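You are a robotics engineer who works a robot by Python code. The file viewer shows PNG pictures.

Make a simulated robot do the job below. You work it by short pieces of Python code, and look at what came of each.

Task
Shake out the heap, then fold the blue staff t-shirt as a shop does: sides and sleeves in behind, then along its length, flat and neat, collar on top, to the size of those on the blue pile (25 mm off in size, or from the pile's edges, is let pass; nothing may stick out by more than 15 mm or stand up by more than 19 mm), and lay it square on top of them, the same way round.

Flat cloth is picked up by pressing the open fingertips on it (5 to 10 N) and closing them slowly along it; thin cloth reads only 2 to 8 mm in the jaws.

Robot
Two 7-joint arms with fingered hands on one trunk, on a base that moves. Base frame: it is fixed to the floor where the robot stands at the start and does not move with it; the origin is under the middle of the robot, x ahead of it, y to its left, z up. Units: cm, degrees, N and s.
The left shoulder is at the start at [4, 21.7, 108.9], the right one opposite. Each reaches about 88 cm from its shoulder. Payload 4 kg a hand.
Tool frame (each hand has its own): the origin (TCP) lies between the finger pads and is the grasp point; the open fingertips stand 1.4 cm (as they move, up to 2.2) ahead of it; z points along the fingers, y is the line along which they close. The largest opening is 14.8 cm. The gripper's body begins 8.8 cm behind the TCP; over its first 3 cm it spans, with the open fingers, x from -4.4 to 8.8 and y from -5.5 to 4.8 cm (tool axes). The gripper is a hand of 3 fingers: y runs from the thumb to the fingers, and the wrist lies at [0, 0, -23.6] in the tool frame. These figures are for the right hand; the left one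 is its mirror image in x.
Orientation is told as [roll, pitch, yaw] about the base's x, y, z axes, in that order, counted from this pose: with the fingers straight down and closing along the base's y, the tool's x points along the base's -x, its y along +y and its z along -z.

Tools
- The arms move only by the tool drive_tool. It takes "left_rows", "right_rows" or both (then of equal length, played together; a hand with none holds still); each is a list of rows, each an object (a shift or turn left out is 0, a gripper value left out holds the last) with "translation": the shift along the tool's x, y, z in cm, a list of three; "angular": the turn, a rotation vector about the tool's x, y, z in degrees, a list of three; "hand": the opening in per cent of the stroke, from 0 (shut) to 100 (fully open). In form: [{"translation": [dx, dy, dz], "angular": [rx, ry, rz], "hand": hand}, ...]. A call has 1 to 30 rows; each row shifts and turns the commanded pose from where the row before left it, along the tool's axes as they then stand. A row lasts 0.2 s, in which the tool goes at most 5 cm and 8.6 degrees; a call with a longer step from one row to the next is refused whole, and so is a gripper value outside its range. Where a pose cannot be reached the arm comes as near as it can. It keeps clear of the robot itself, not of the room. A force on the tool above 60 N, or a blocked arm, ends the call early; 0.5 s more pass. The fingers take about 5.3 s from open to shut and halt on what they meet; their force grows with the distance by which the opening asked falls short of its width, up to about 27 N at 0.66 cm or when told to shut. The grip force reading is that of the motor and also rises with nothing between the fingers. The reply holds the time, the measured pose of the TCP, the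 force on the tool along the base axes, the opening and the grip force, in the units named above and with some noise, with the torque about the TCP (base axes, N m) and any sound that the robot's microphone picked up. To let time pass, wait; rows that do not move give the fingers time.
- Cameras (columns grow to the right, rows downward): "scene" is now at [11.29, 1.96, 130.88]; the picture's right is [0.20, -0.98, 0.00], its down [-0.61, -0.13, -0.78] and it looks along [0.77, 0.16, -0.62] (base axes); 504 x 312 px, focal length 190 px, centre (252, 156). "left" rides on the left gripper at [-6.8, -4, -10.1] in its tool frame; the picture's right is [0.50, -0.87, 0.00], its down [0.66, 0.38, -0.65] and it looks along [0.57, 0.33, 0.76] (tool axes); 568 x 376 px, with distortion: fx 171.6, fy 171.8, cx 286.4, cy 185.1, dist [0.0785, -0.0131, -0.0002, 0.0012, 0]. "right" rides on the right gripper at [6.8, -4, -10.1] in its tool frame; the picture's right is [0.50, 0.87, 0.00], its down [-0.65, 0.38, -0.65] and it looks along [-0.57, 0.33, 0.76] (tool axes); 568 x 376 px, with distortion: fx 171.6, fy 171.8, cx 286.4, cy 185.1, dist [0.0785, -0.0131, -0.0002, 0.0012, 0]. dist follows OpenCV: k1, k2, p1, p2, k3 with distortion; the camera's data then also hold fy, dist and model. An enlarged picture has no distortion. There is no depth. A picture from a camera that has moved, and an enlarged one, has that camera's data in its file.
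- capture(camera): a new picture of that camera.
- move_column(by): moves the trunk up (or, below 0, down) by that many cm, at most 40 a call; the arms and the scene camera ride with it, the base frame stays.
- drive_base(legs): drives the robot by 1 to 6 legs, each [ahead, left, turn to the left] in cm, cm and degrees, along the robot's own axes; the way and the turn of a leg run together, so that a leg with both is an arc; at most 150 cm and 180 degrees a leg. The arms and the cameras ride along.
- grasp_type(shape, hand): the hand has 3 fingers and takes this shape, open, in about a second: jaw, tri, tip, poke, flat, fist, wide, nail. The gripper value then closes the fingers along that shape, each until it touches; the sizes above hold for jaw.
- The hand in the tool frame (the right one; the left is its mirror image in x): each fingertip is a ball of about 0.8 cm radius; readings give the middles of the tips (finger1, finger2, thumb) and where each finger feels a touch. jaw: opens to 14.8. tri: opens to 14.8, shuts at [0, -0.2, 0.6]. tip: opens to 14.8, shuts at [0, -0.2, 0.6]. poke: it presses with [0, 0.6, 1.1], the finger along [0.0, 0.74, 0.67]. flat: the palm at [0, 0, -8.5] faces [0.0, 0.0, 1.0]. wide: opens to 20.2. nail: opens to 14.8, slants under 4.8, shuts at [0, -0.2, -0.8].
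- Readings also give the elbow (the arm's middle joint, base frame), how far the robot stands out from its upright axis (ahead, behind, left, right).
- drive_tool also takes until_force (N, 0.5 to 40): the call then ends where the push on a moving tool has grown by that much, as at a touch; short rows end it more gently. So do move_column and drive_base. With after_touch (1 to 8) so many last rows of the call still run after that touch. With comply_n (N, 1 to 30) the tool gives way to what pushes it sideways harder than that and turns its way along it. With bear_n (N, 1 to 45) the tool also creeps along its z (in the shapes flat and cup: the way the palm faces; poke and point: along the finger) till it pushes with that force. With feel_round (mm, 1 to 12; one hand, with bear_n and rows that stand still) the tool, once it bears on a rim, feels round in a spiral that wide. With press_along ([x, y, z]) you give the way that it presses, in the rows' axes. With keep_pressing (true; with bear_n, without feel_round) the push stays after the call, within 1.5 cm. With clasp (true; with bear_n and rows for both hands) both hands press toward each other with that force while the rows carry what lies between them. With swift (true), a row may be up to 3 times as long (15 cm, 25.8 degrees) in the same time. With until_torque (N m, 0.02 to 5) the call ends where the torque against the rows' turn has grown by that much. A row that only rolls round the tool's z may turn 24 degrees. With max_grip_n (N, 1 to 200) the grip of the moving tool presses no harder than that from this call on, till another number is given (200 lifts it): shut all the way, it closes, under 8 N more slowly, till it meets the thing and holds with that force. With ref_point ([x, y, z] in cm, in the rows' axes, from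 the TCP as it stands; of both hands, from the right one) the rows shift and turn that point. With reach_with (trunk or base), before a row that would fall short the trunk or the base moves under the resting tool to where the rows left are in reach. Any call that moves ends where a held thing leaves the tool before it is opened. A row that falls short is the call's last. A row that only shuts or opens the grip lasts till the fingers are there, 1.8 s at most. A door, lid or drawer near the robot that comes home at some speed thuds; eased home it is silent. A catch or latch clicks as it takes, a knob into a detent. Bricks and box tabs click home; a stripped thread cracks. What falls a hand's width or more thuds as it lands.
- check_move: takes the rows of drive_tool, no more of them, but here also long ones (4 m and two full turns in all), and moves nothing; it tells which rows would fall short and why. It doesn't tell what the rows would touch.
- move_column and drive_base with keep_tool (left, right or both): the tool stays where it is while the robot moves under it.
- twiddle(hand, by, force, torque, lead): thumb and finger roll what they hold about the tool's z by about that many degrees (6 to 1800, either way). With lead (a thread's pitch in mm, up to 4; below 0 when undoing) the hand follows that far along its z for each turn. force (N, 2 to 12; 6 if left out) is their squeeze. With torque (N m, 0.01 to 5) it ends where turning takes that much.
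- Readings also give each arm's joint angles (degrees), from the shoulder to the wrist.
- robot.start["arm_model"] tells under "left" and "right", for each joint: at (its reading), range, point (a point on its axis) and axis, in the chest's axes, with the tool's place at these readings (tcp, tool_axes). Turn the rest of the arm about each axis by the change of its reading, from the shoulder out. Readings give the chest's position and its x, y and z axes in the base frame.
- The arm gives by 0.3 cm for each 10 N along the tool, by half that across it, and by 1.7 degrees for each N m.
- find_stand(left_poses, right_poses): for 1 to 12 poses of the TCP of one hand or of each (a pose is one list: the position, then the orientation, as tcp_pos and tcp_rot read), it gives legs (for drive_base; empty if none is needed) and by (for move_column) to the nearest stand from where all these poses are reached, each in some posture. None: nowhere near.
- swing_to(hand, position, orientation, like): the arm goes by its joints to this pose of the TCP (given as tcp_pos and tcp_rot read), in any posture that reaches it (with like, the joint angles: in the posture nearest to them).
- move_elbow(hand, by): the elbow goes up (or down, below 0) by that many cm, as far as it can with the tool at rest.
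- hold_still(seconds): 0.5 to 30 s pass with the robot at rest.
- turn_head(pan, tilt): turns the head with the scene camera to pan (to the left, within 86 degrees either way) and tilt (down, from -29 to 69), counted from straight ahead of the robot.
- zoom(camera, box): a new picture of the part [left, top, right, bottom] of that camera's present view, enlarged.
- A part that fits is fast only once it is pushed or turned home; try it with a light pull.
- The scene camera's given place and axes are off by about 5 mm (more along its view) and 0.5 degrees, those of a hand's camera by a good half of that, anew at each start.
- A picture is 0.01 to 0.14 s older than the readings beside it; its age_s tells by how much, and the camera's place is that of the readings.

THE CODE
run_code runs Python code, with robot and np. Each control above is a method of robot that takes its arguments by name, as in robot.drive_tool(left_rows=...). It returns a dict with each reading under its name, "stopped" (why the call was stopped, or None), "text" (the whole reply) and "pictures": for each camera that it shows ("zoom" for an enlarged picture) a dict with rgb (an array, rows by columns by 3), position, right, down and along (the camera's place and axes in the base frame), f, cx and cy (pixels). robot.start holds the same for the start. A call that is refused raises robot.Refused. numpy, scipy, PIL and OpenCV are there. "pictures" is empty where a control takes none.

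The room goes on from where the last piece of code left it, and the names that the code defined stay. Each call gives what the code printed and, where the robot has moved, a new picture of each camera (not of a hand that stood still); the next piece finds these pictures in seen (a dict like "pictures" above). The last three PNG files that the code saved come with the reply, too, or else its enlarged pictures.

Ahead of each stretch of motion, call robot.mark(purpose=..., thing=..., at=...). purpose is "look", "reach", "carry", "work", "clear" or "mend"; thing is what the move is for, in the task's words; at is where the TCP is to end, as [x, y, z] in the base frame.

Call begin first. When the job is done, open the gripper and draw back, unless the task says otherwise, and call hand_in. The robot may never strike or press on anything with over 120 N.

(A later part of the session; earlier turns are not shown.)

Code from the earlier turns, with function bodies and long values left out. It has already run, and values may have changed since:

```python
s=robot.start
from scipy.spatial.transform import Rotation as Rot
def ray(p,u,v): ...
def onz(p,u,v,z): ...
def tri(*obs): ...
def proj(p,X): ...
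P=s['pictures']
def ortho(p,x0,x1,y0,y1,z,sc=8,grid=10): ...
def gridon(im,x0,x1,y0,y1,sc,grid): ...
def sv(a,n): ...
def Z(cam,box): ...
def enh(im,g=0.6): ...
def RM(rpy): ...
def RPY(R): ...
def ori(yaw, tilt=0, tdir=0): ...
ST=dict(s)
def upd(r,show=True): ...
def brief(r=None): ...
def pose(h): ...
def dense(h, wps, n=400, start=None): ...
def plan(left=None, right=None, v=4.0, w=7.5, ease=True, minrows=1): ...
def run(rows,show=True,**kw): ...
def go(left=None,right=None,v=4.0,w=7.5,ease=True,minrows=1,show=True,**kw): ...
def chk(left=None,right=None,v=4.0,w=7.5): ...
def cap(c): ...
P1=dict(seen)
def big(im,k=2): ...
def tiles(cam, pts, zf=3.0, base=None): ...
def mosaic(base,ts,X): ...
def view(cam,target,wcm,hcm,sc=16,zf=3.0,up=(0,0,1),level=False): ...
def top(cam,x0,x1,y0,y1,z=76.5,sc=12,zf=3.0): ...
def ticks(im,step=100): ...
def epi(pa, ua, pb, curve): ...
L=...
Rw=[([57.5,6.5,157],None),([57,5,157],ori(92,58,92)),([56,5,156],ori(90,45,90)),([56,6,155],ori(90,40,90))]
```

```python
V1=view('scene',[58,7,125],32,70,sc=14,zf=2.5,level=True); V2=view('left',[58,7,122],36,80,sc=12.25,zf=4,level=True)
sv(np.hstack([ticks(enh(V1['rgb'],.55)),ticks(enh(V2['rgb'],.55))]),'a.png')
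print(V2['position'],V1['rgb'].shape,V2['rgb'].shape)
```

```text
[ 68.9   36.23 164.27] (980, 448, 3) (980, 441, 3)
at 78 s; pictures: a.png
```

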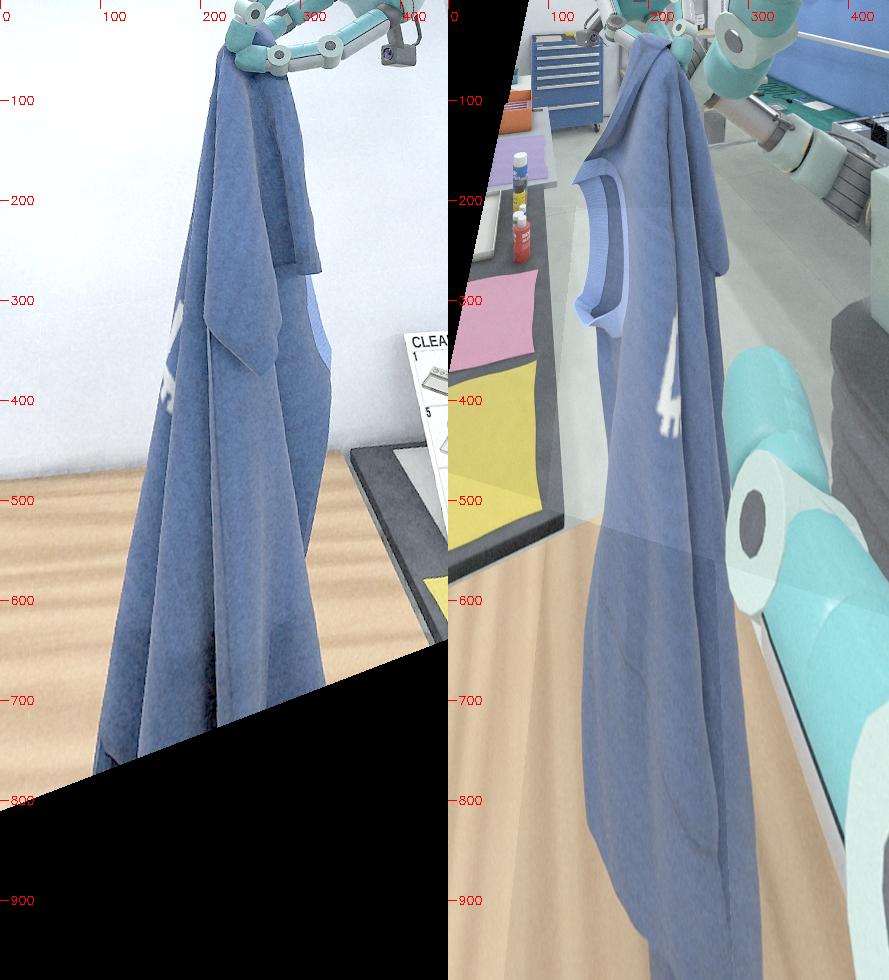

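```python
L=[([58,34,140],ori(60,72,-88),40),([56,32,120],ori(90,80,-88),40)]
Rw=[([55,7,154],ori(120,35,80)),([54,8,151],ori(160,12,40))]
chk(left=L,right=Rw,v=3.5,w=6)
```

```text
17 rows: every row is in reach
left fingertips at the last pose, as now bent (base frame): [[54.2, 31.8, 116.4], [53.9, 30.6, 123.3], [60.1, 31.4, 120.1]]
right fingertips at the last pose, as now bent (base frame): [[54.4, 7.3, 150.1], [53.4, 7.7, 150.1], [54.4, 8.7, 150.3]]
at 78 s; pictures: scene
```

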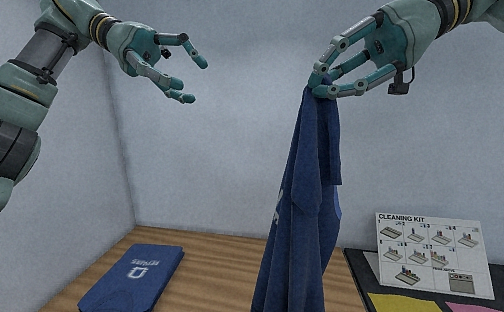

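```python
robot.mark(purpose='reach',thing="blue staff t-shirt's other shoulder",at=[56,32,120])
go(left=L,right=Rw,v=3.5,w=6)
upd(robot.turn_head(pan=0,tilt=36),False)
```

```text
t 82.9 stopped: None base [13.0, 9.51, 0.2] chest z 128.72
  left [56.02, 31.89, 120.0] [-11.6, 79.9, 80.1] F [1.2, -2.0, -1.5] gap 5.9 gf 0.1 q [41, 67, -34, 104, -54, 77, -4]
  right [54.05, 7.93, 150.95] [-10.7, 5.8, 159.2] F [-0.5, -0.9, -2.1] gap 0.0 gf 26.8 q [147, 10, -96, 63, -94, 135, -59]
at 84 s; pictures: scene, right, left
```

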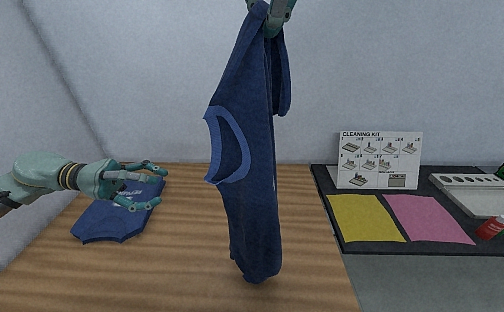

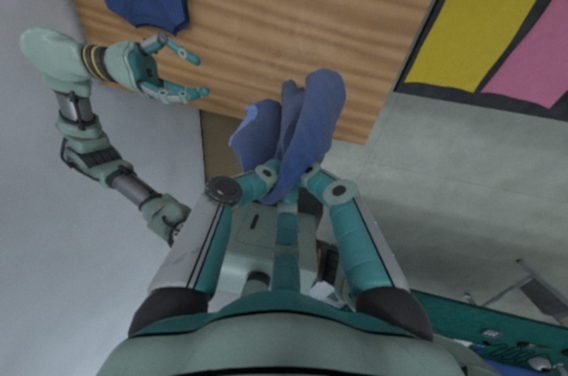

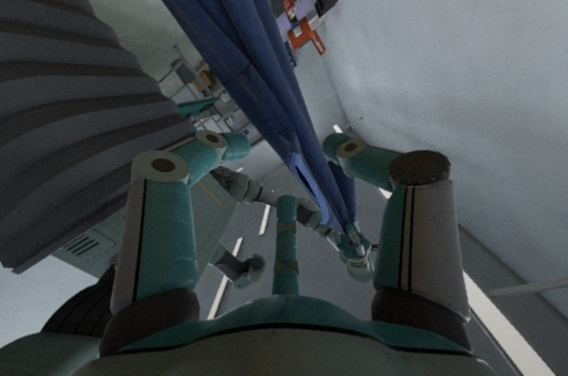

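```python
V1=view('scene',[55,8,120],32,64,sc=16,zf=2.5,level=True); V2=view('left',[55,8,120],32,64,sc=16,zf=2.5,level=True)
sv(np.hstack([ticks(enh(V1['rgb'],.55)),ticks(enh(V2['rgb'],.55))]),'a.png')
print(V2['position'],V1['rgb'].shape,V2['rgb'].shape)
```

```text
[ 59.9   43.19 115.11] (1024, 512, 3) (1024, 512, 3)
at 84 s; pictures: a.png
```

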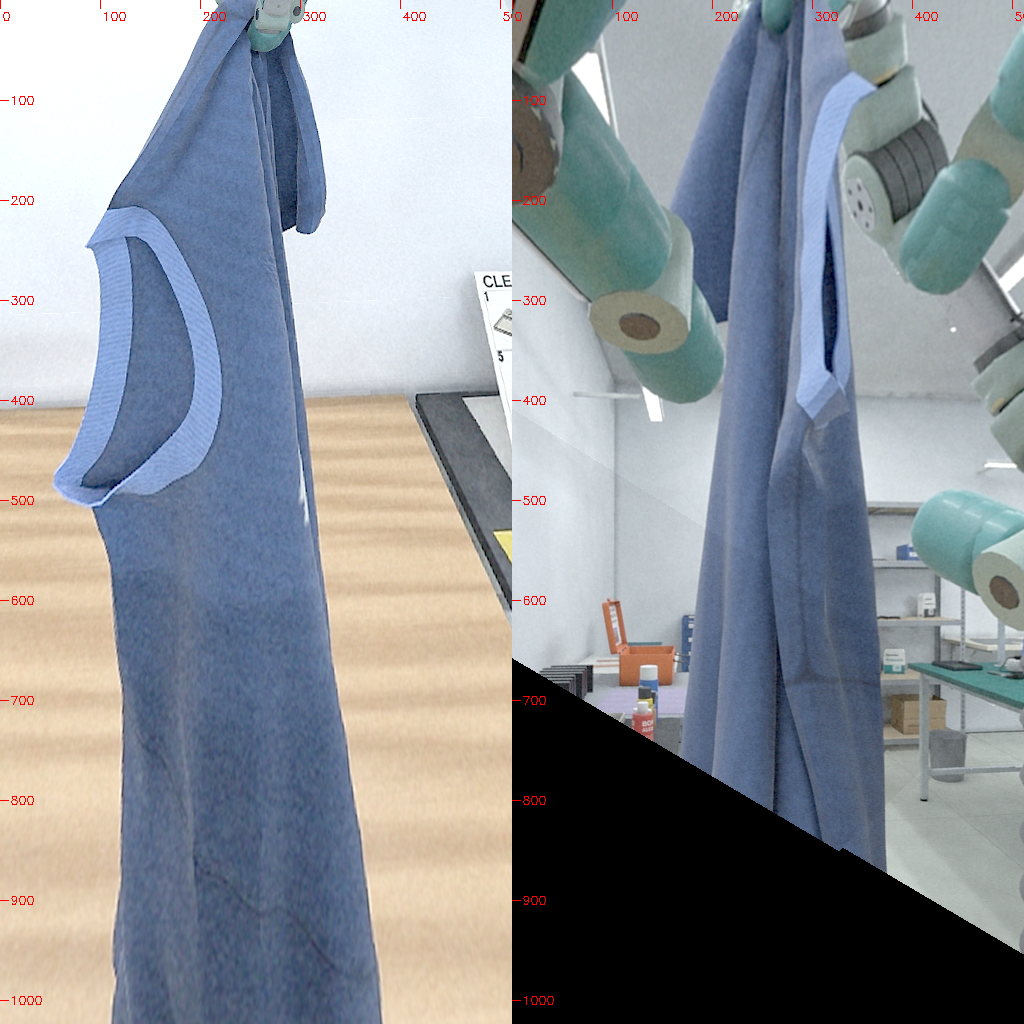

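```python
print('collar tip up',tri((V1,87,246),(V2,364,88)),'low',tri((V1,53,482),(V2,318,372)))
e1=[(95,510),(112,570),(121,650),(122,760),(120,850),(113,950),(115,1020)]
for ua in [(292,470),(288,560),(286,620),(288,675),(300,740),(318,830)]: print(ua,epi(V2,ua,V1,e1))
seam=[(122,725),(165,770),(195,860),(270,915),(340,975)]
for ua in [(310,680),(335,680),(365,683)]: print('seam',ua,epi(V2,ua,V1,seam))
V3=view('left',[52,15,110],14,18,sc=48,zf=6,level=True); V4=view('scene',[52,14,110],14,18,sc=48,zf=6,level=True)
sv(np.hstack([ticks(enh(V4['rgb'],.55)),ticks(enh(V3['rgb'],.55))]),'a.png')
```

```text
collar tip up (array([ 51.15,  17.31, 138.77]), [0.04, 0.04]) low (array([ 53.88,  19.97, 124.04]), [0.26, 0.26])
(292, 470) (array([ 54.67,  17.65, 120.6 ]), 0.02, array([ 97.34, 518.28]))
(288, 560) (array([ 54.67,  16.68, 116.54]), 0.0, array([113.55, 583.79]))
(286, 620) (array([ 54.7 ,  16.37, 113.67]), 0.04, array([118.83, 630.69]))
(288, 675) (array([ 54.58,  16.2 , 111.01]), 0.02, array([121.24, 676.55]))
(300, 740) (array([ 53.95,  16.03, 107.8 ]), 0.02, array([121.86, 744.83]))
(318, 830) (array([ 53.02,  15.94, 103.32]), 0.02, array([120.07, 846.9 ]))
seam (310, 680) (array([ 53.16,  15.75, 110.53]), 0.52, array([122., 725.]))
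seam (335, 680) (array([ 51.53,  13.69, 110.32]), 0.0, array([156.1 , 760.69]))
seam (365, 683) (array([ 49.22,  11.79, 109.79]), 0.0, array([187.76, 838.28]))
at 84 s; pictures: a.png
```

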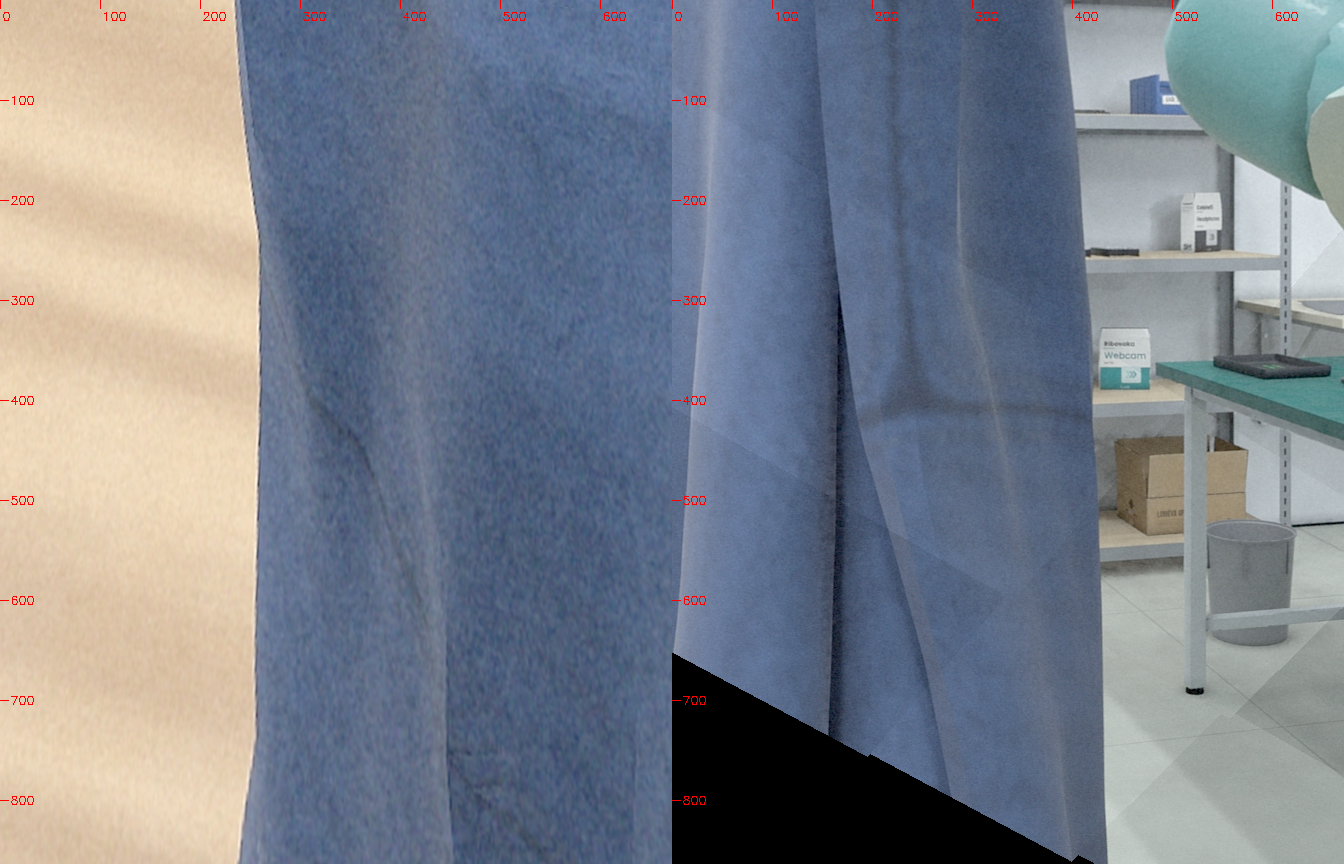

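```python
RG=ori(90-25,88,-115); d=RG[:,2]
tg=np.array([52.6,14.1,109.7])
L=[(tg-d*9+[0,0,1],RG,36),(tg,RG,36)]
chk(left=L,v=2.5)
robot.mark(purpose='reach',thing="blue staff t-shirt's other shoulder",at=tg.tolist())
go(left=L,v=2.5)
V3=view('left',[53,14,110],16,18,sc=40,zf=3,level=True); V4=view('scene',[52,14,110],16,18,sc=40,zf=5,level=True)
sv(np.hstack([ticks(enh(V4['rgb'],.55)),ticks(enh(V3['rgb'],.55))]),'a.png')
```

```text
11 rows: every row is in reach
left fingertips at the last pose, as now bent (base frame): [[50.7, 14.4, 106.5], [50.7, 14.2, 112.8], [55.7, 12.0, 109.6]]
t 87.3 stopped: None base [13.0, 9.5, 0.2] chest z 128.72
  left [52.59, 14.04, 109.67] [1.7, 87.9, 66.8] F [1.0, -1.6, -1.8] gap 5.38 gf 0.0 q [44, 37, -50, 94, -66, 89, -16]
  right [54.03, 7.93, 150.96] [-10.7, 5.8, 159.2] F [-0.9, 0.0, -1.4] gap 0.0 gf 26.9 q [147, 10, -96, 63, -94, 135, -59]
at 89 s; pictures: scene, left, a.png
```

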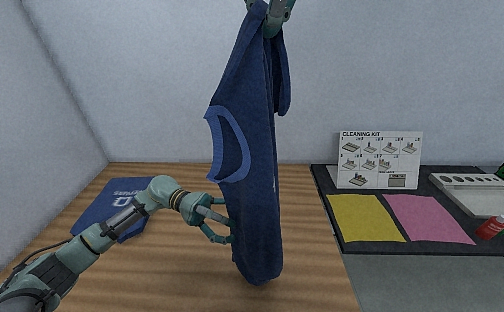

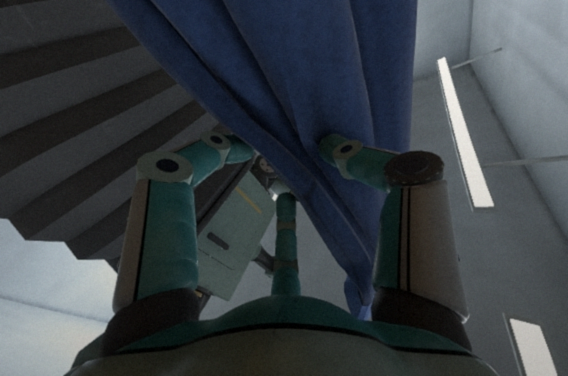

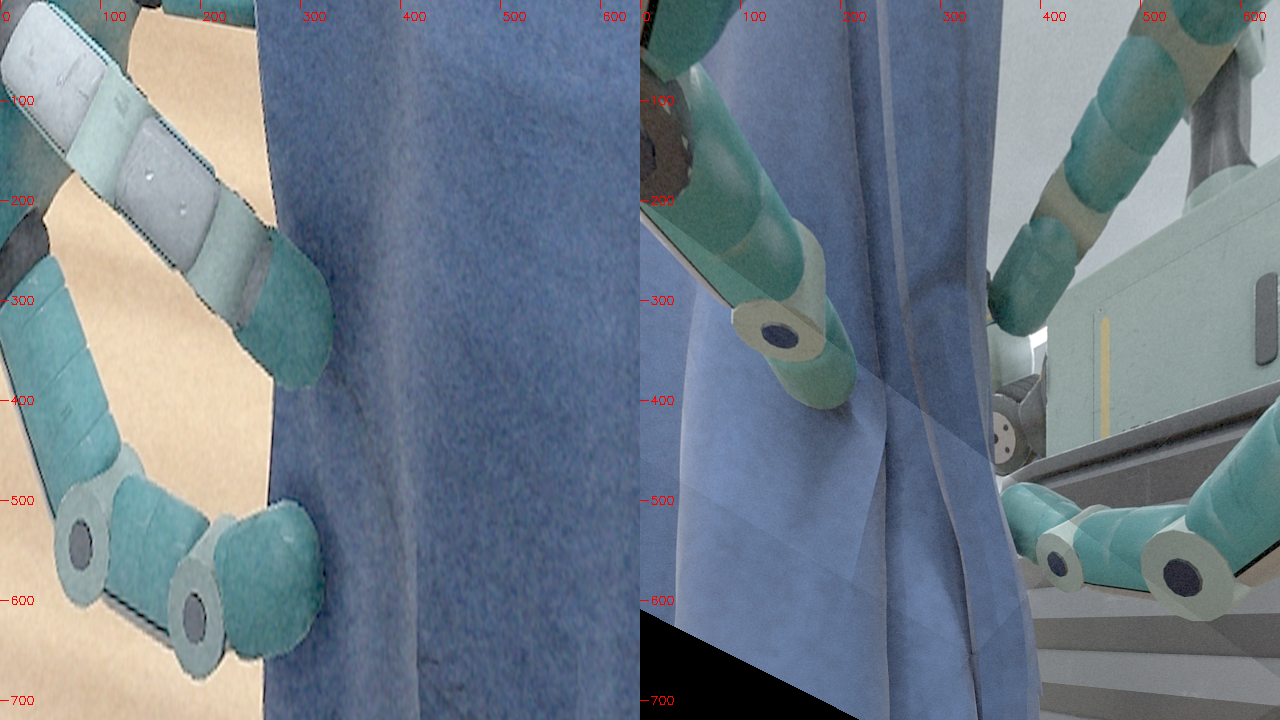

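```python
V5=view('right',[53,14,110],20,20,sc=32,zf=6,up=(1,0,0)); V6=Z('left',[200,90,380,220])
sv(ticks(enh(V5['rgb'],.55)),'a.png'); sv(big(enh(V6['rgb'],.5)),'b.png')
```

```text
at 89 s; pictures: a.png, b.png
```

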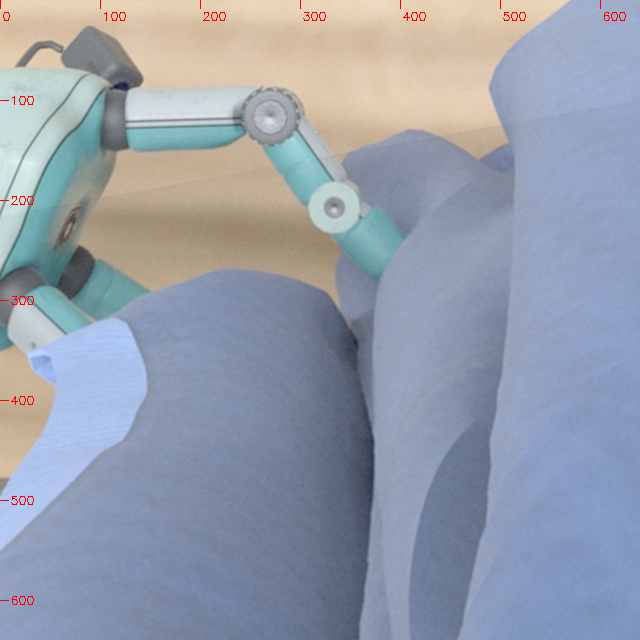

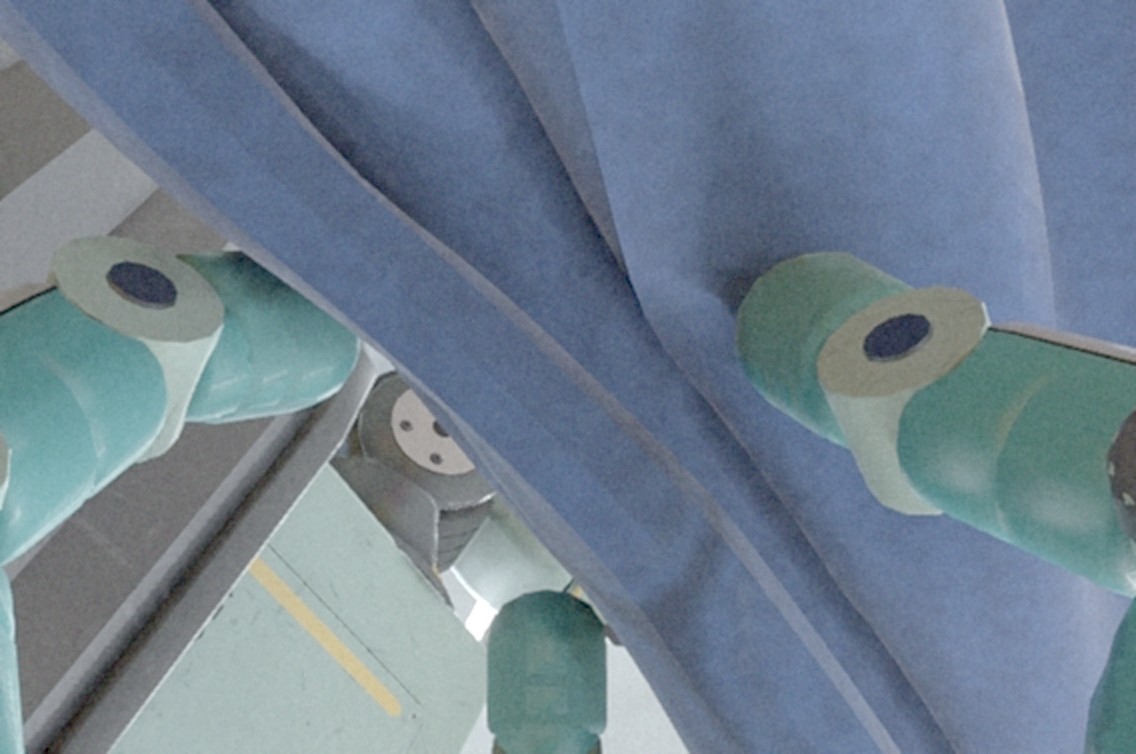

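```python
upd(robot.drive_tool(left_rows=[{'hand':10},{'hand':0},{'hand':0}])); print(ST['left_fingertips'])
V6=Z('left',[200,90,380,220]); sv(big(enh(V6['rgb'],.5)),'b.png')
```

```text
t 90.6 stopped: None base [13.0, 9.51, 0.2] chest z 128.72
  left [52.61, 14.09, 109.74] [1.5, 87.9, 66.6] F [1.3, -1.6, -1.7] gap 1.73 gf 27.3 q [44, 37, -50, 94, -66, 89, -16]
  right [54.03, 7.92, 150.96] [-10.7, 5.8, 159.2] F [-0.8, 0.1, -1.1] gap 0.0 gf 26.7 q [147, 10, -96, 63, -94, 135, -59]
[[-0.58, 0.53, 0.09], [0.36, 0.35, -0.03], [-0.07, -0.89, 0.22]]
at 91 s; pictures: scene, left, b.png
```

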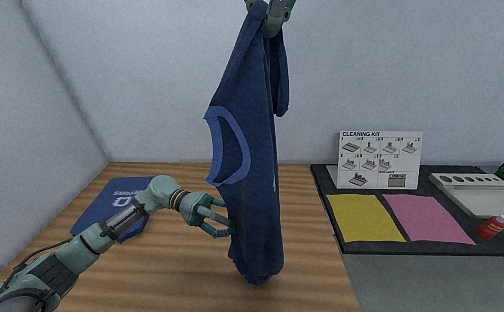

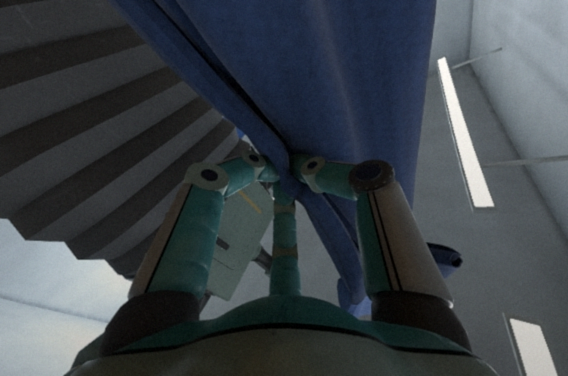

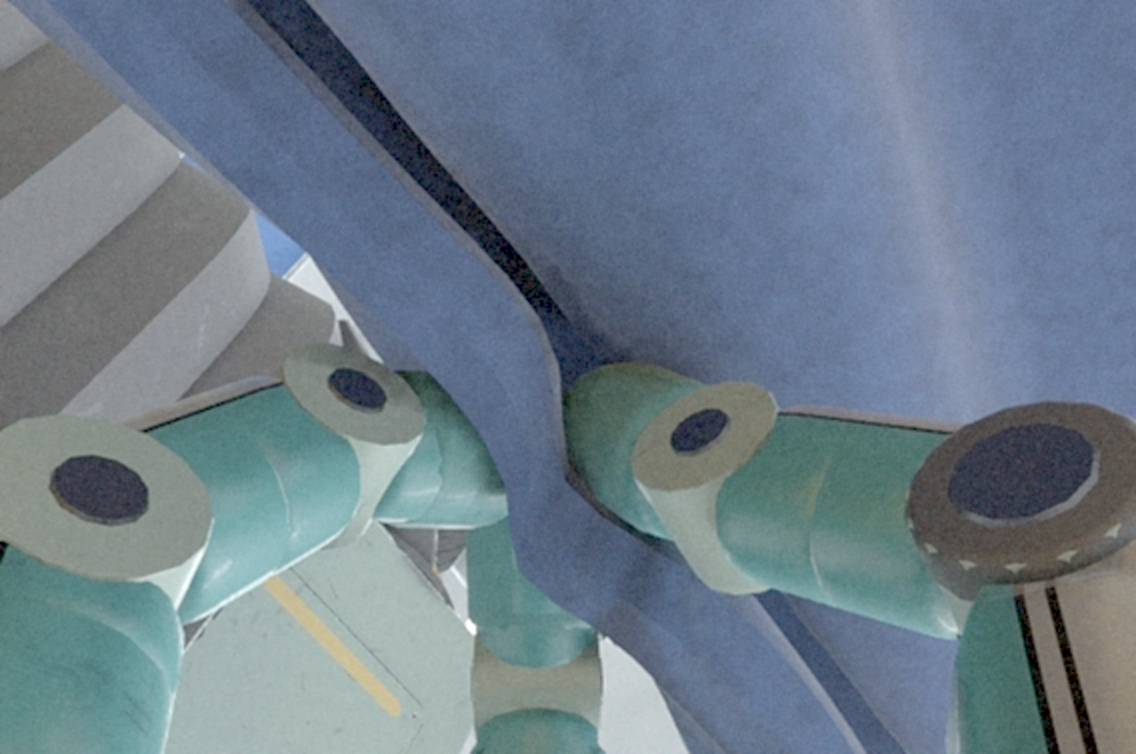

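```python
L=[];Rw=[]
for th,yr,tl,yl,tdl in [(30,135,70,80,-100),(60,110,48,88,-92),(90,90,28,90,-90)]:
    t=np.radians(th); cz=150-19.5*np.cos(t); 
    L.append(([54,10.5+19.5*np.sin(t),cz-19.5*np.cos(t)],ori(yl,tl,tdl)))
    Rw.append(([54,10.5-19.5*np.sin(t),150],ori(yr,12+th*16/90,40+th*50/90)))
chk(left=L,right=Rw,v=3.5,w=6)
robot.mark(purpose='work',thing='blue staff t-shirt: spread it by the shoulders',at=[54,30,150])
go(left=L,right=Rw,v=3.5,w=6)
```

```text
17 rows: every row is in reach
left fingertips at the last pose, as now bent (base frame): [[53.5, 30.5, 149.6], [53.6, 29.6, 150.1], [55.0, 29.9, 149.8]]
right fingertips at the last pose, as now bent (base frame): [[53.4, -9.0, 149.2], [53.4, -8.1, 149.7], [54.8, -8.7, 149.4]]
t 96.5 stopped: None base [13.0, 9.5, 0.2] chest z 128.72
  left [54.0, 29.88, 149.97] [-0.1, 28.1, 90.1] F [0.9, -1.1, -2.1] gap 1.67 gf 26.9 q [134, 39, -79, 70, -105, 150, -4]
  right [54.02, -9.08, 150.05] [-0.3, -27.9, 90.2] F [0.0, -1.4, -0.7] gap 0.0 gf 27.1 q [141, 38, -94, 70, -88, 137, 1]
at 97 s; pictures: scene, right, left
```

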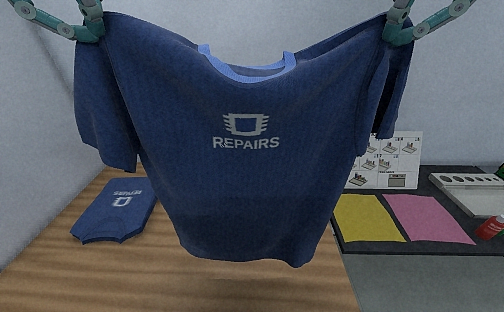

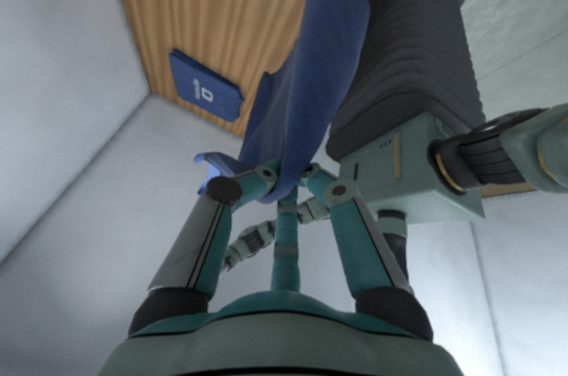

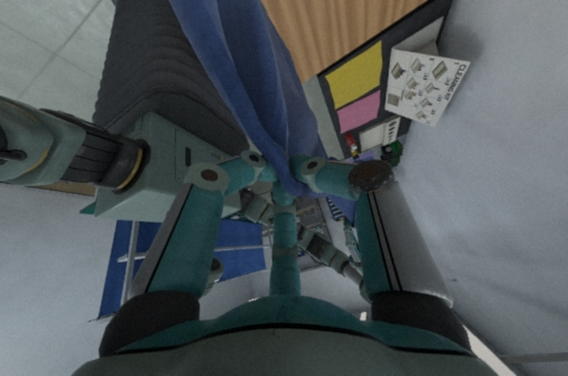

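```python
V1=view('scene',[54,10.5,120],70,76,sc=13,zf=2,level=True)
sv(ticks(enh(V1['rgb'],.6)),'a.png')
V2=view('right',[54,20,115],50,70,sc=12,zf=2.5,level=True); V3=view('left',[54,0,115],50,70,sc=12,zf=2.5,level=True)
sv(np.hstack([ticks(enh(V2['rgb'],.6)),ticks(enh(V3['rgb'],.6))]),'b.png')
```

```text
at 99 s; pictures: a.png, b.png
```

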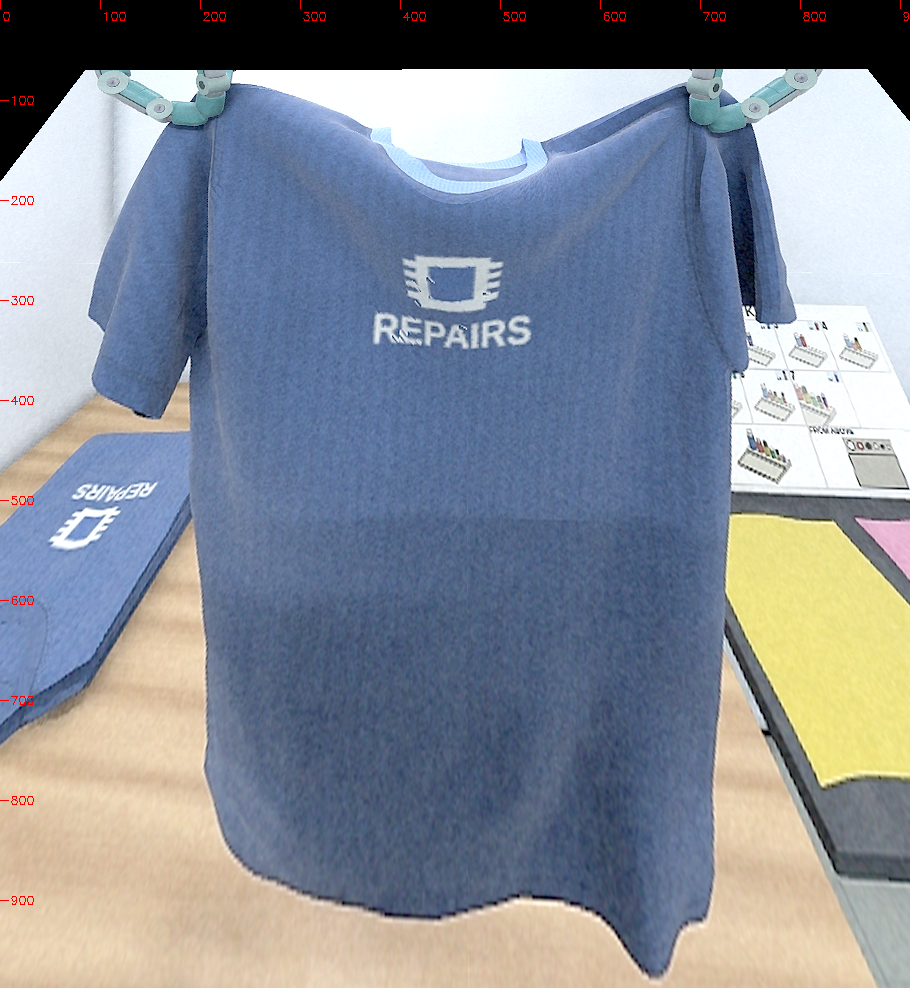

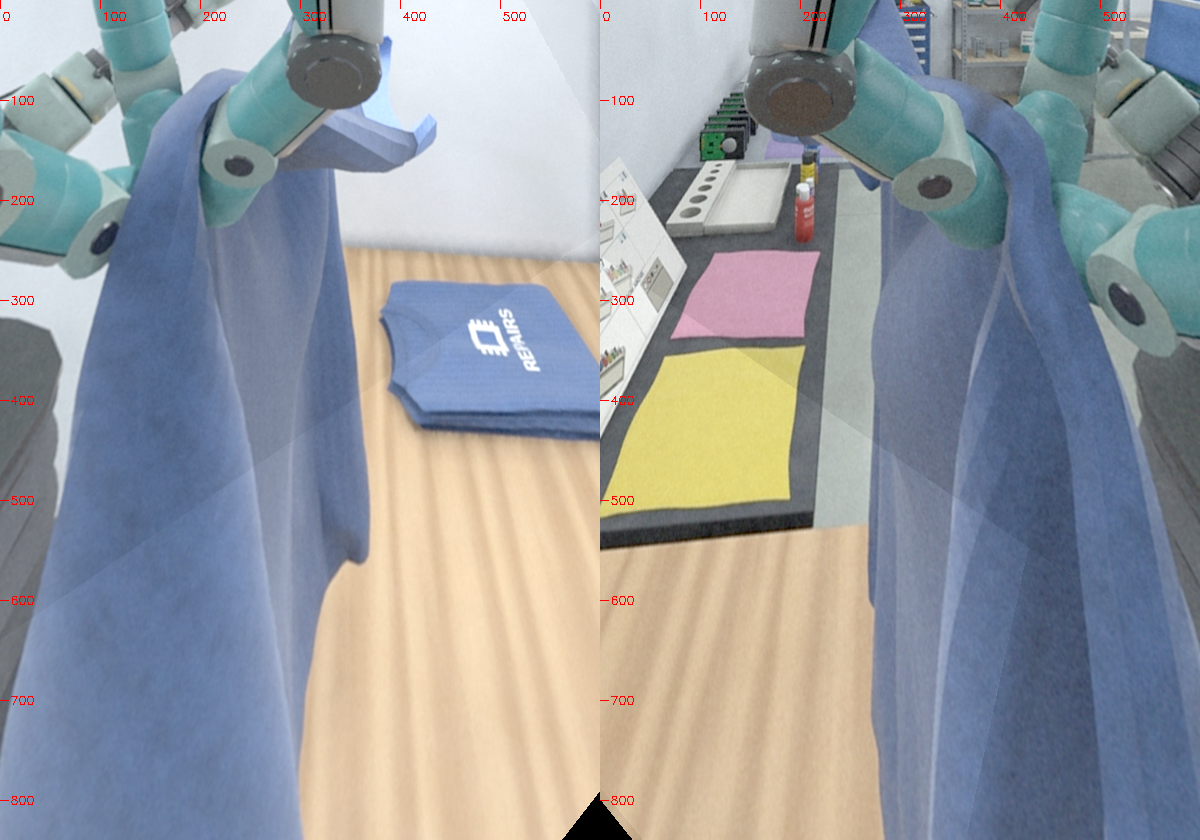

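```python
Ar=Z('right',[320,0,568,260]); Al=Z('left',[0,0,260,260])
sv(np.hstack([ticks(big(enh(Ar['rgb'],.6),1.3)),ticks(big(enh(Al['rgb'],.6),1.3))]),'a.png'); print(Ar['rgb'].shape,Al['rgb'].shape)
sc0=P['scene']; sc1=P1['scene']; sc2=cap('scene')
print('yellow near-left',tri((sc0,1084/3,567/3),(sc1,389,191),(sc2,347,241)))
print('yellow far-left',tri((sc0,1047/3,447/3),(sc2,327,195)))
print('bench corner',tri((sc0,1072/3,598/3),(sc2,342,252)))
```

```text
(377, 568, 3) (377, 568, 3)
yellow near-left (array([ 62.21, -21.96,  87.55]), [4.9, 6.61, 2.12])
yellow far-left (array([ 90.64, -27.97,  78.28]), [0.22, 0.22])
bench corner (array([ 64.1 , -27.16,  73.8 ]), [0.19, 0.19])
at 99 s; pictures: a.png
```

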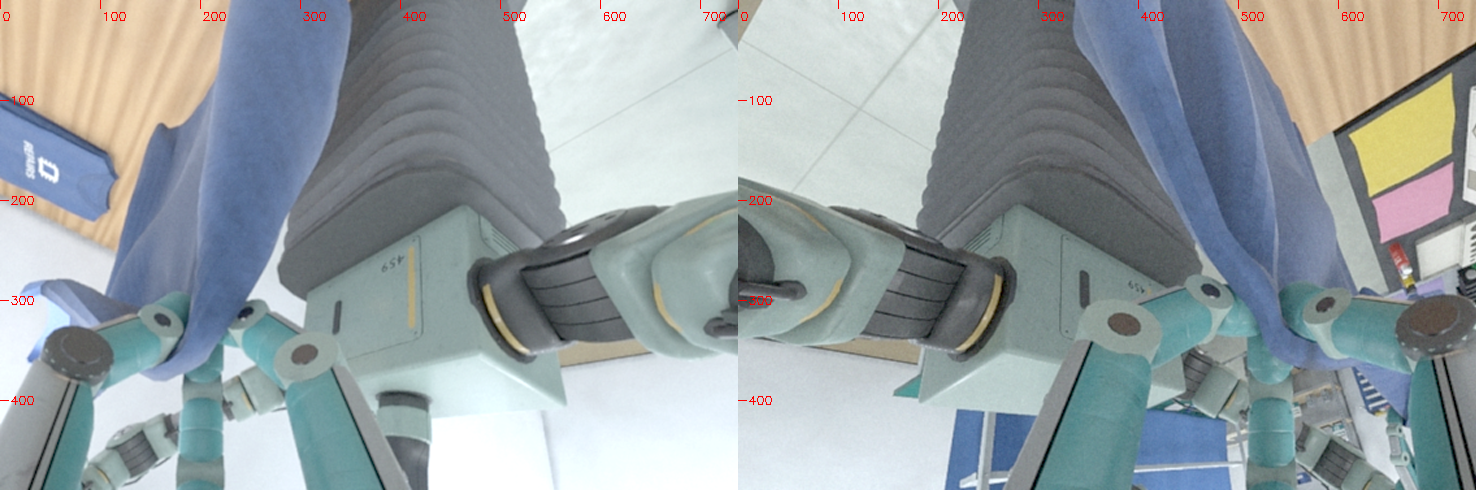

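```python
zc=ST['chest position'][2]-13.4; b0=np.array(ST['robot x, y, heading'][:2]+[0])
for uv in [(279,290),(278,265),(300,235),(380,182),(420,168),(455,170),(490,190),(545,235)]:
    print('R',uv,onz(Ar,uv[0]/1.3,uv[1]/1.3,zc)-b0)
for uv in [(930,235),(975,190),(1010,170),(1050,168),(1090,182),(1195,265)]:
    print('L',uv,onz(Al,(uv[0]-738)/1.3,uv[1]/1.3,zc)-b0)
AM=s['arm_model']
def fk(h,q):
    m=AM[h]; R=np.eye(3); t=np.zeros(3); pts=[]
    for i in range(7):
        a=np.array(m['axis'][i]); a=a/np.linalg.norm(a); p=np.array(m['point'][i]); pts.append(R@p+t)
        Ri=Rot.from_rotvec(a*np.radians(q[i]-m['at'][i])).as_matrix()
        t=t+R@(p-Ri@p); R=R@Ri
    return R@np.array(m['tcp'])+t, R@np.array(m['tool_axes']).T, np.array(pts)
for h in('left','right'):
    p,R,pts=fk(h,ST[h+'_joint angles']); C=np.array(ST['chest axes']).T
    print(C@p+ST['chest position'],RPY(C@R),ST[h+'_tcp_pos'],ST[h+'_tcp_rot'])
q=np.array(AM['left']['at']); 
for e in (2,10,20,30,45,60,90,144):
    q[3]=e; p,R,pts=fk('left',q); print(e,np.linalg.norm(pts[5]-pts[1]))
```

```text
R (279, 290) [ 13.57  18.54 115.32]
R (278, 265) [ 18.47  12.77 115.32]
R (300, 235) [ 20.56   4.76 115.32]
R (380, 182) [ 19.42  -8.45 115.32]
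R (420, 168) [ 17.62 -12.31 115.32]
R (455, 170) [ 14.57 -14.36 115.32]
R (490, 190) [  9.26 -15.14 115.32]
R (545, 235) [ -2.03 -15.5  115.32]
L (930, 235) [ -2.2   16.98 115.32]
L (975, 190) [  8.39  17.31 115.32]
L (1010, 170) [ 13.7   16.55 115.32]
L (1050, 168) [ 17.14  14.23 115.32]
L (1090, 182) [ 18.91  10.41 115.32]
L (1195, 265) [ 18.18 -11.04 115.32]
[ 53.44  29.75 150.27] [-0.4  28.14 89.95] [54.0, 29.88, 149.97] [-0.1, 28.1, 90.1]
[ 53.47  -9.22 150.27] [ -0.59 -27.91  90.32] [54.02, -9.08, 150.05] [-0.3, -27.9, 90.2]
2 64.39924288330292
10 64.58731062654672
20 64.38797662815762
30 63.70763011169261
45 61.79823503779856
60 58.85447753843216
90 50.09940306392677
144 26.89931937883193
at 99 s; pictures: none, as the robot has not moved
```

```python
robot.mark(purpose='work',thing='blue staff t-shirt: shake it out',at=[54,31.5,149])
def brows(h,ds):
    R=pose(h)[1]; return [{'translation':(R.T@np.array(d,float)).tolist()} for d in ds]
sh=[(-4,0,-7),(0,0,0),(6,0,7),(0,0,0),(-6,0,-7),(0,0,0),(6,0,7),(0,0,0),(-2,0,-1),(0,0,0)]
lr=brows('left',[(0,0.8,0),(0,0.7,0)]+sh); rr=brows('right',[(0,-0.8,0),(0,-0.7,0)]+sh)
print(robot.check_move(left_rows=lr,right_rows=rr)['text'])
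upd(robot.drive_tool(left_rows=lr,right_rows=rr,swift=True))
upd(robot.hold_still(seconds=1.5))
```

```text
every row is in reach
left fingertips at the last pose, as now bent (base frame): [[53.5, 31.9, 148.5], [53.6, 31.1, 149.1], [55.0, 31.4, 148.8]]
right fingertips at the last pose, as now bent (base frame): [[53.4, -10.5, 148.2], [53.5, -9.6, 148.7], [54.8, -10.1, 148.4]]
t 103.2 stopped: None base [13.0, 9.51, 0.2] chest z 128.86
  left [54.05, 31.48, 148.86] [0.0, 28.0, 90.1] F [1.1, -1.2, -1.6] gap 1.67 gf 26.9 q [134, 42, -82, 72, -102, 148, -5]
  right [54.1, -10.5, 149.0] [0.0, -27.8, 90.2] F [0.3, -1.2, 0.0] gap 0.0 gf 26.8 q [140, 41, -92, 72, -90, 138, 0]
t 105.0 stopped: None base [13.0, 9.51, 0.2] chest z 128.86
  left [53.99, 31.48, 148.9] [-0.1, 28.0, 90.0] F [0.8, -1.7, -1.5] gap 1.67 gf 26.6 q [134, 42, -82, 72, -102, 148, -5]
  right [54.04, -10.5, 149.03] [0.0, -27.8, 90.2] F [0.4, -0.9, 0.4] gap 0.0 gf 27.2 q [140, 41, -92, 72, -90, 138, 0]
at 105 s; pictures: scene, right, left
```

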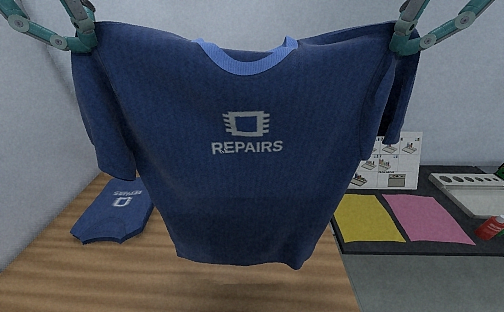

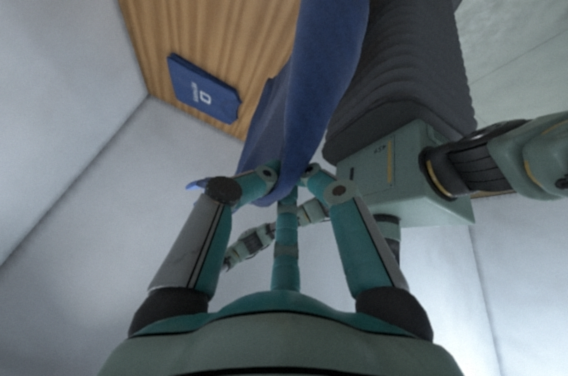

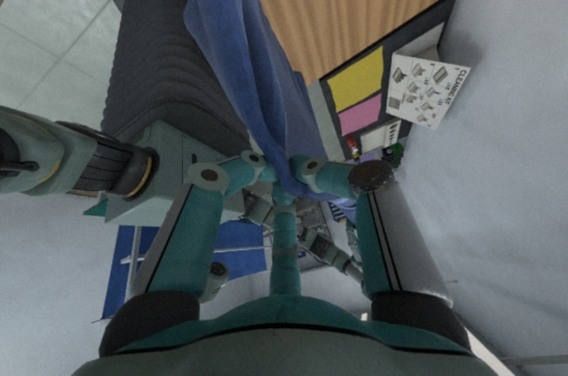

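```python
from scipy.optimize import least_squares
def Rz(a): return Rot.from_euler('z',a,degrees=True).as_matrix()
def Rx(a): return Rot.from_euler('x',a,degrees=True).as_matrix()
def Ry(a): return Rot.from_euler('y',a,degrees=True).as_matrix()
def _rot(a,t):
    K=np.array([[0,-a[2],a[1]],[a[2],0,-a[0]],[-a[1],a[0],0]]); return np.eye(3)+np.sin(t)*K+(1-np.cos(t))*K@K
AX={h:np.array(AM[h]['axis'])/np.linalg.norm(AM[h]['axis'],axis=1)[:,None] for h in AM}; PT={h:np.array(AM[h]['point']) for h in AM}
def fkj(h,q):
    m=AM[h]; R=np.eye(3); t=np.zeros(3); pts=[];axs=[]
    for i in range(7):
        a=AX[h][i]; p=PT[h][i]; pts.append(R@p+t); axs.append(R@a)
        Ri=_rot(a,np.radians(q[i]-m['at'][i])); t=t+R@(p-Ri@p); R=R@Ri
    return R@np.array(m['tcp'])+t, R@np.array(m['tool_axes']).T, np.array(pts),np.array(axs)
def ik(h,p,R,base,q0):
    # base=(x,y,heading,chest z)
    Rb=Rz(base[2]); pc=Rb.T@(np.array(p,float)-[base[0],base[1],base[3]])-[0.5,0,0]; Rc=Rb.T@R
    rg=np.array(AM[h]['range']); q=np.array(q0,float); mid=rg.mean(1); hw=(rg[:,1]-rg[:,0])/2
    for it in range(60):
        t,Rt,pts,axs=fkj(h,q)
        e=np.r_[pc-t,20*Rot.from_matrix(Rc@Rt.T).as_rotvec()]
        J=np.vstack([np.cross(axs,t-pts).T,20*axs.T])
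        Ji=J.T@np.linalg.inv(J@J.T+1.0*np.eye(6))
        g=-((q-mid)/hw)**5*0.08
        dq=Ji@e+(np.eye(7)-np.linalg.pinv(J)@J)@g
        dq*=min(1,0.3/np.abs(dq).max()); q=np.clip(q+np.degrees(dq),rg[:,0]+3,rg[:,1]-3)
        if np.linalg.norm(e)<0.03 and it>5: break
    t,Rt,pts,axs=fkj(h,q)
    # clearance from trunk
    def sd(X):
        d1=np.abs(X[:2]-[0,0])-[14,10]; b=np.linalg.norm(np.maximum(d1,0))+min(d1.max(),0)-8
        b=np.hypot(max(b,0),max(X[2]+13,0))+min(max(b,X[2]+13),0)
        d2=np.abs(X-[0,0,-3])-[13,14,12]; c=np.linalg.norm(np.maximum(d2,0))+min(d2.max(),0)
        return min(b,c)
    cam=t+Rt@np.array([8 if h=='right' else -8,-4.5,-11])
    cl=min([sd(pts[3]*(1-a)+pts[5]*a)-5.5 for a in(0,.33,.66,1)]+[sd(pts[5]*(1-a)+t*a)-r_ for a,r_ in((.3,5),(.55,5.5),(.85,4.5),(1,1))]+[sd(cam)-2,sd(pts[3]*.6+pts[1]*.4)-5])
    return q,np.linalg.norm(e),np.linalg.norm(pts[5]-pts[1]),cl
def ikpath(h,poses,base,q0=None,pr=True):
    q=np.array(ST[h+'_joint angles'] if q0 is None else q0,float); out=[]
    for p,R in poses:
        q,e,d,cl=ik(h,p,R,base,q); out.append((e,d,cl))
        if pr: print(h[0],np.round(p,1),'err %.1f reach %.1f clear %.1f'%(e,d,cl),np.round(q).astype(int))
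    return q,np.array(out)
def layR(h,trail,inw):
    return Rx(trail)@Ry(inw if h=='right' else -inw)@RM([0,0,180])
XN,XF=45.5,87.5
for hd,bx in[(70,18),(85,20.5)]:
    print('heading',hd)
    b=(bx,0,hd,131)
    ql,_=ikpath('left',[([XN,50,142],layR('left',40,25)),([XN,40,126],layR('left',25,25)),([XN,28,112],layR('left',5,20))],b)
    qr,_=ikpath('right',[([XF,50,142],layR('right',55,0)),([XF,40,126],layR('right',45,5)),([XF,28,112],layR('right',30,5))],b)
    b=(bx,0,hd,112)
    ikpath('left',[([XN,58,104],layR('left',30,20)),([XN,42,88],layR('left',25,20)),([XN,30,78],layR('left',5,20))],b,ql)
    ikpath('right',[([XF,58,104],layR('right',50,0)),([XF,42,88],layR('right',40,5)),([XF,30,78],layR('right',30,5))],b,qr)
```

```text
heading 70
l [ 45.5  50.  142. ] err 0.0 reach 51.9 clear 7.5 [ 121    6  -82   85 -133  102   61]
l [ 45.5  40.  126. ] err 0.0 reach 43.8 clear 8.6 [ 109    5  -84  107 -134  100   88]
l [ 45.5  28.  112. ] err 0.0 reach 41.2 clear 6.6 [  93   -2  -87  113 -133   96  107]
r [ 87.5  50.  142. ] err 0.0 reach 63.6 clear 17.6 [115  44 -84  31 -96  84 -58]
r [ 87.5  40.  126. ] err 0.0 reach 57.8 clear 22.4 [102  68 -84  65 -93  80 -50]
r [ 87.5  28.  112. ] err 0.0 reach 53.6 clear 23.5 [ 92  82 -90  80 -95  79 -49]
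l [ 45.5  58.  104. ] err 0.0 reach 53.6 clear 9.4 [ 106    7  -95   80 -128   84   67]
l [45.5 42.  88. ] err 0.0 reach 44.1 clear 9.0 [  96    2 -104  106 -146   87  103]
l [45.5 30.  78. ] err 0.0 reach 43.6 clear 5.1 [  81   -1 -104  107 -144   81  112]
r [ 87.5  58.  104. ] err 0.3 reach 64.6 clear 15.4 [ 96  32 -81  11 -86  71 -68]
r [87.5 42.  88. ] err 0.0 reach 58.7 clear 20.1 [ 77  64 -80  61 -86  62 -51]
r [87.5 30.  78. ] err 0.0 reach 56.0 clear 21.4 [ 64  75 -82  71 -84  56 -52]
heading 85
l [ 45.5  50.  142. ] err 0.0 reach 54.5 clear 4.8 [ 121   -6  -78   76 -128   94   56]
l [ 45.5  40.  126. ] err 0.0 reach 46.2 clear 6.5 [ 109   -6  -82  100 -130   93   82]
l [ 45.5  28.  112. ] err 0.0 reach 43.2 clear 4.3 [  94  -12  -88  108 -128   91  100]
r [ 87.5  50.  142. ] err 0.0 reach 58.6 clear 23.1 [ 129   72  -94   61 -106   86  -41]
r [ 87.5  40.  126. ] err 0.0 reach 52.9 clear 24.0 [ 121   93  -96   82 -103   86  -43]
r [ 87.5  28.  112. ] err 0.0 reach 49.1 clear 22.4 [ 113  108 -101   93 -107   89  -48]
l [ 45.5  58.  104. ] err 0.0 reach 57.0 clear 6.5 [ 105   -8  -93   67 -122   79   58]
l [45.5 42.  88. ] err 0.0 reach 46.7 clear 6.9 [  96  -10 -104   99 -142   80   97]
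l [45.5 30.  78. ] err 0.0 reach 45.7 clear 2.1 [  81  -12 -105  102 -139   76  103]
r [ 87.5  58.  104. ] err 0.0 reach 59.2 clear 22.6 [ 110   69 -108   59  -82   55  -37]
r [87.5 42.  88. ] err 0.0 reach 53.5 clear 23.6 [  99   91 -111   80  -79   50  -42]
r [87.5 30.  78. ] err 0.0 reach 51.6 clear 23.4 [  90   99 -117   86  -76   45  -47]
at 105 s; pictures: none, as the robot has not moved
```

```python
def leg_to(x,y,hd,twist=True):
    bx,by,bh=ST['robot x, y, heading']; dth=hd-bh
    d=Rz(-bh)@np.array([x-bx,y-by,0])
    if twist and abs(dth)>1e-3:
        t=np.radians(dth); d=Rz(-dth/2)@d/(np.sin(t/2)/(t/2))
    return [float(d[0]),float(d[1]),float(dth)]
lg=leg_to(18.5,-2,76); print(lg)
robot.mark(purpose='carry',thing='blue staff t-shirt: lay it face down on the table',at=[45.5,50,143])
upd(robot.drive_base(legs=[lg]))
```

```text
[-2.987057865802503, -13.407935121532631, 75.8]
t 109.8 stopped: None base [18.3, -2.31, 74.0] chest z 128.86
  left [8.81, 43.2, 148.88] [-0.1, 28.0, 163.9] F [1.4, -0.1, -1.4] gap 1.67 gf 26.9 q [134, 42, -82, 72, -102, 148, -5]
  right [49.14, 31.54, 149.07] [0.0, -27.8, 164.0] F [2.0, 0.6, -0.2] gap 0.0 gf 26.8 q [140, 41, -92, 72, -90, 138, 0]
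at 110 s; pictures: scene, right, left
```

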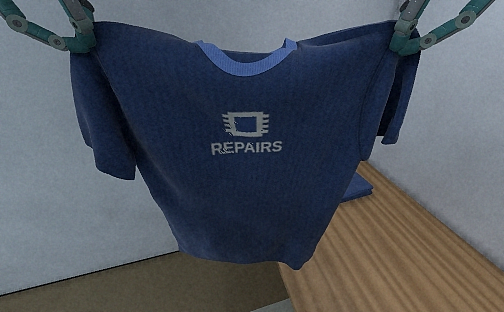

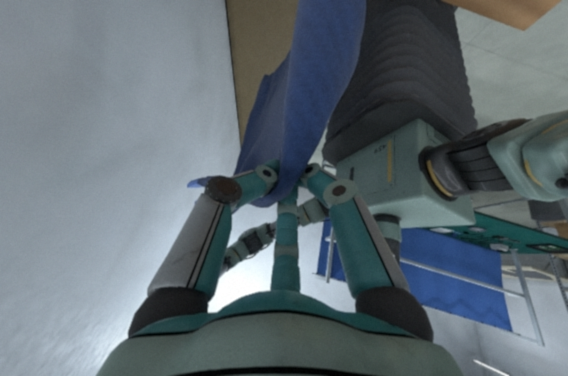

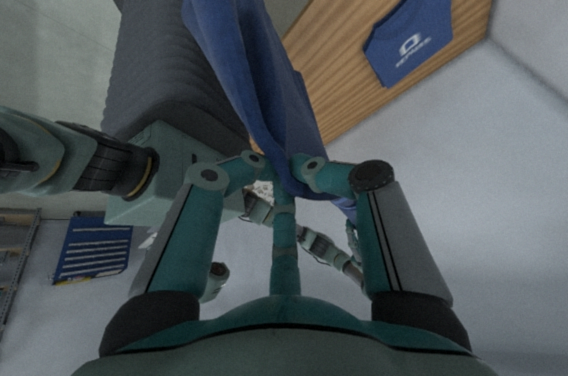

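```python
XN,XF=45.3,87.5
L=[([27,47,147],Rz(-8)@layR('left',15,26)),([XN,49,143],layR('left',35,25))]
Rw=[([68.6,41.2,147],Rz(-8)@layR('right',22,15)),([XF,49,143],layR('right',50,0))]
chk(left=L,right=Rw,v=3.5,w=6)
L2=[([XN,42,134],layR('left',30,25)),([XN,25,116],layR('left',8,22))]
R2=[([XF,42,134],layR('right',47,2)),([XF,25,116],layR('right',30,5))]
chk(left=L+L2,right=Rw+R2,v=3.5,w=6)
```

```text
14 rows: right hand would fall short: row 13 (row 13: the arm is stretched; short by 2.9 cm and 4.0 degrees; no clear posture reaches the last pose from here; it does with the base 10.0 cm ahead and 0.0 to the left; it does with the tool turned by [11.0, -7.0, -8.0] degrees about the base axes; with reach_with the robot looks for a place from which the rows are in reach)
left fingertips at the last pose, as now bent (base frame): [[44.9, 48.8, 142.4], [45.7, 48.6, 142.9], [45.4, 49.9, 143.5]]
right fingertips at the last pose, as now bent (base frame): [[87.9, 49.1, 142.0], [86.9, 49.1, 142.0], [87.5, 50.0, 143.1]]
25 rows: right hand would fall short: row 10, 11 (row 10: the arm is stretched; short by 3.0 cm and 3.0 degrees; another posture of the arm reaches the last pose; with reach_with the robot looks for a place from which the rows are in reach)
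left fingertips at the last pose, as now bent (base frame): [[44.8, 24.6, 115.5], [45.7, 24.6, 116.1], [45.4, 26.0, 116.0]]
right fingertips at the last pose, as now bent (base frame): [[87.8, 24.8, 115.0], [86.8, 24.8, 115.1], [87.4, 26.0, 115.7]]
at 112 s; pictures: scene
```

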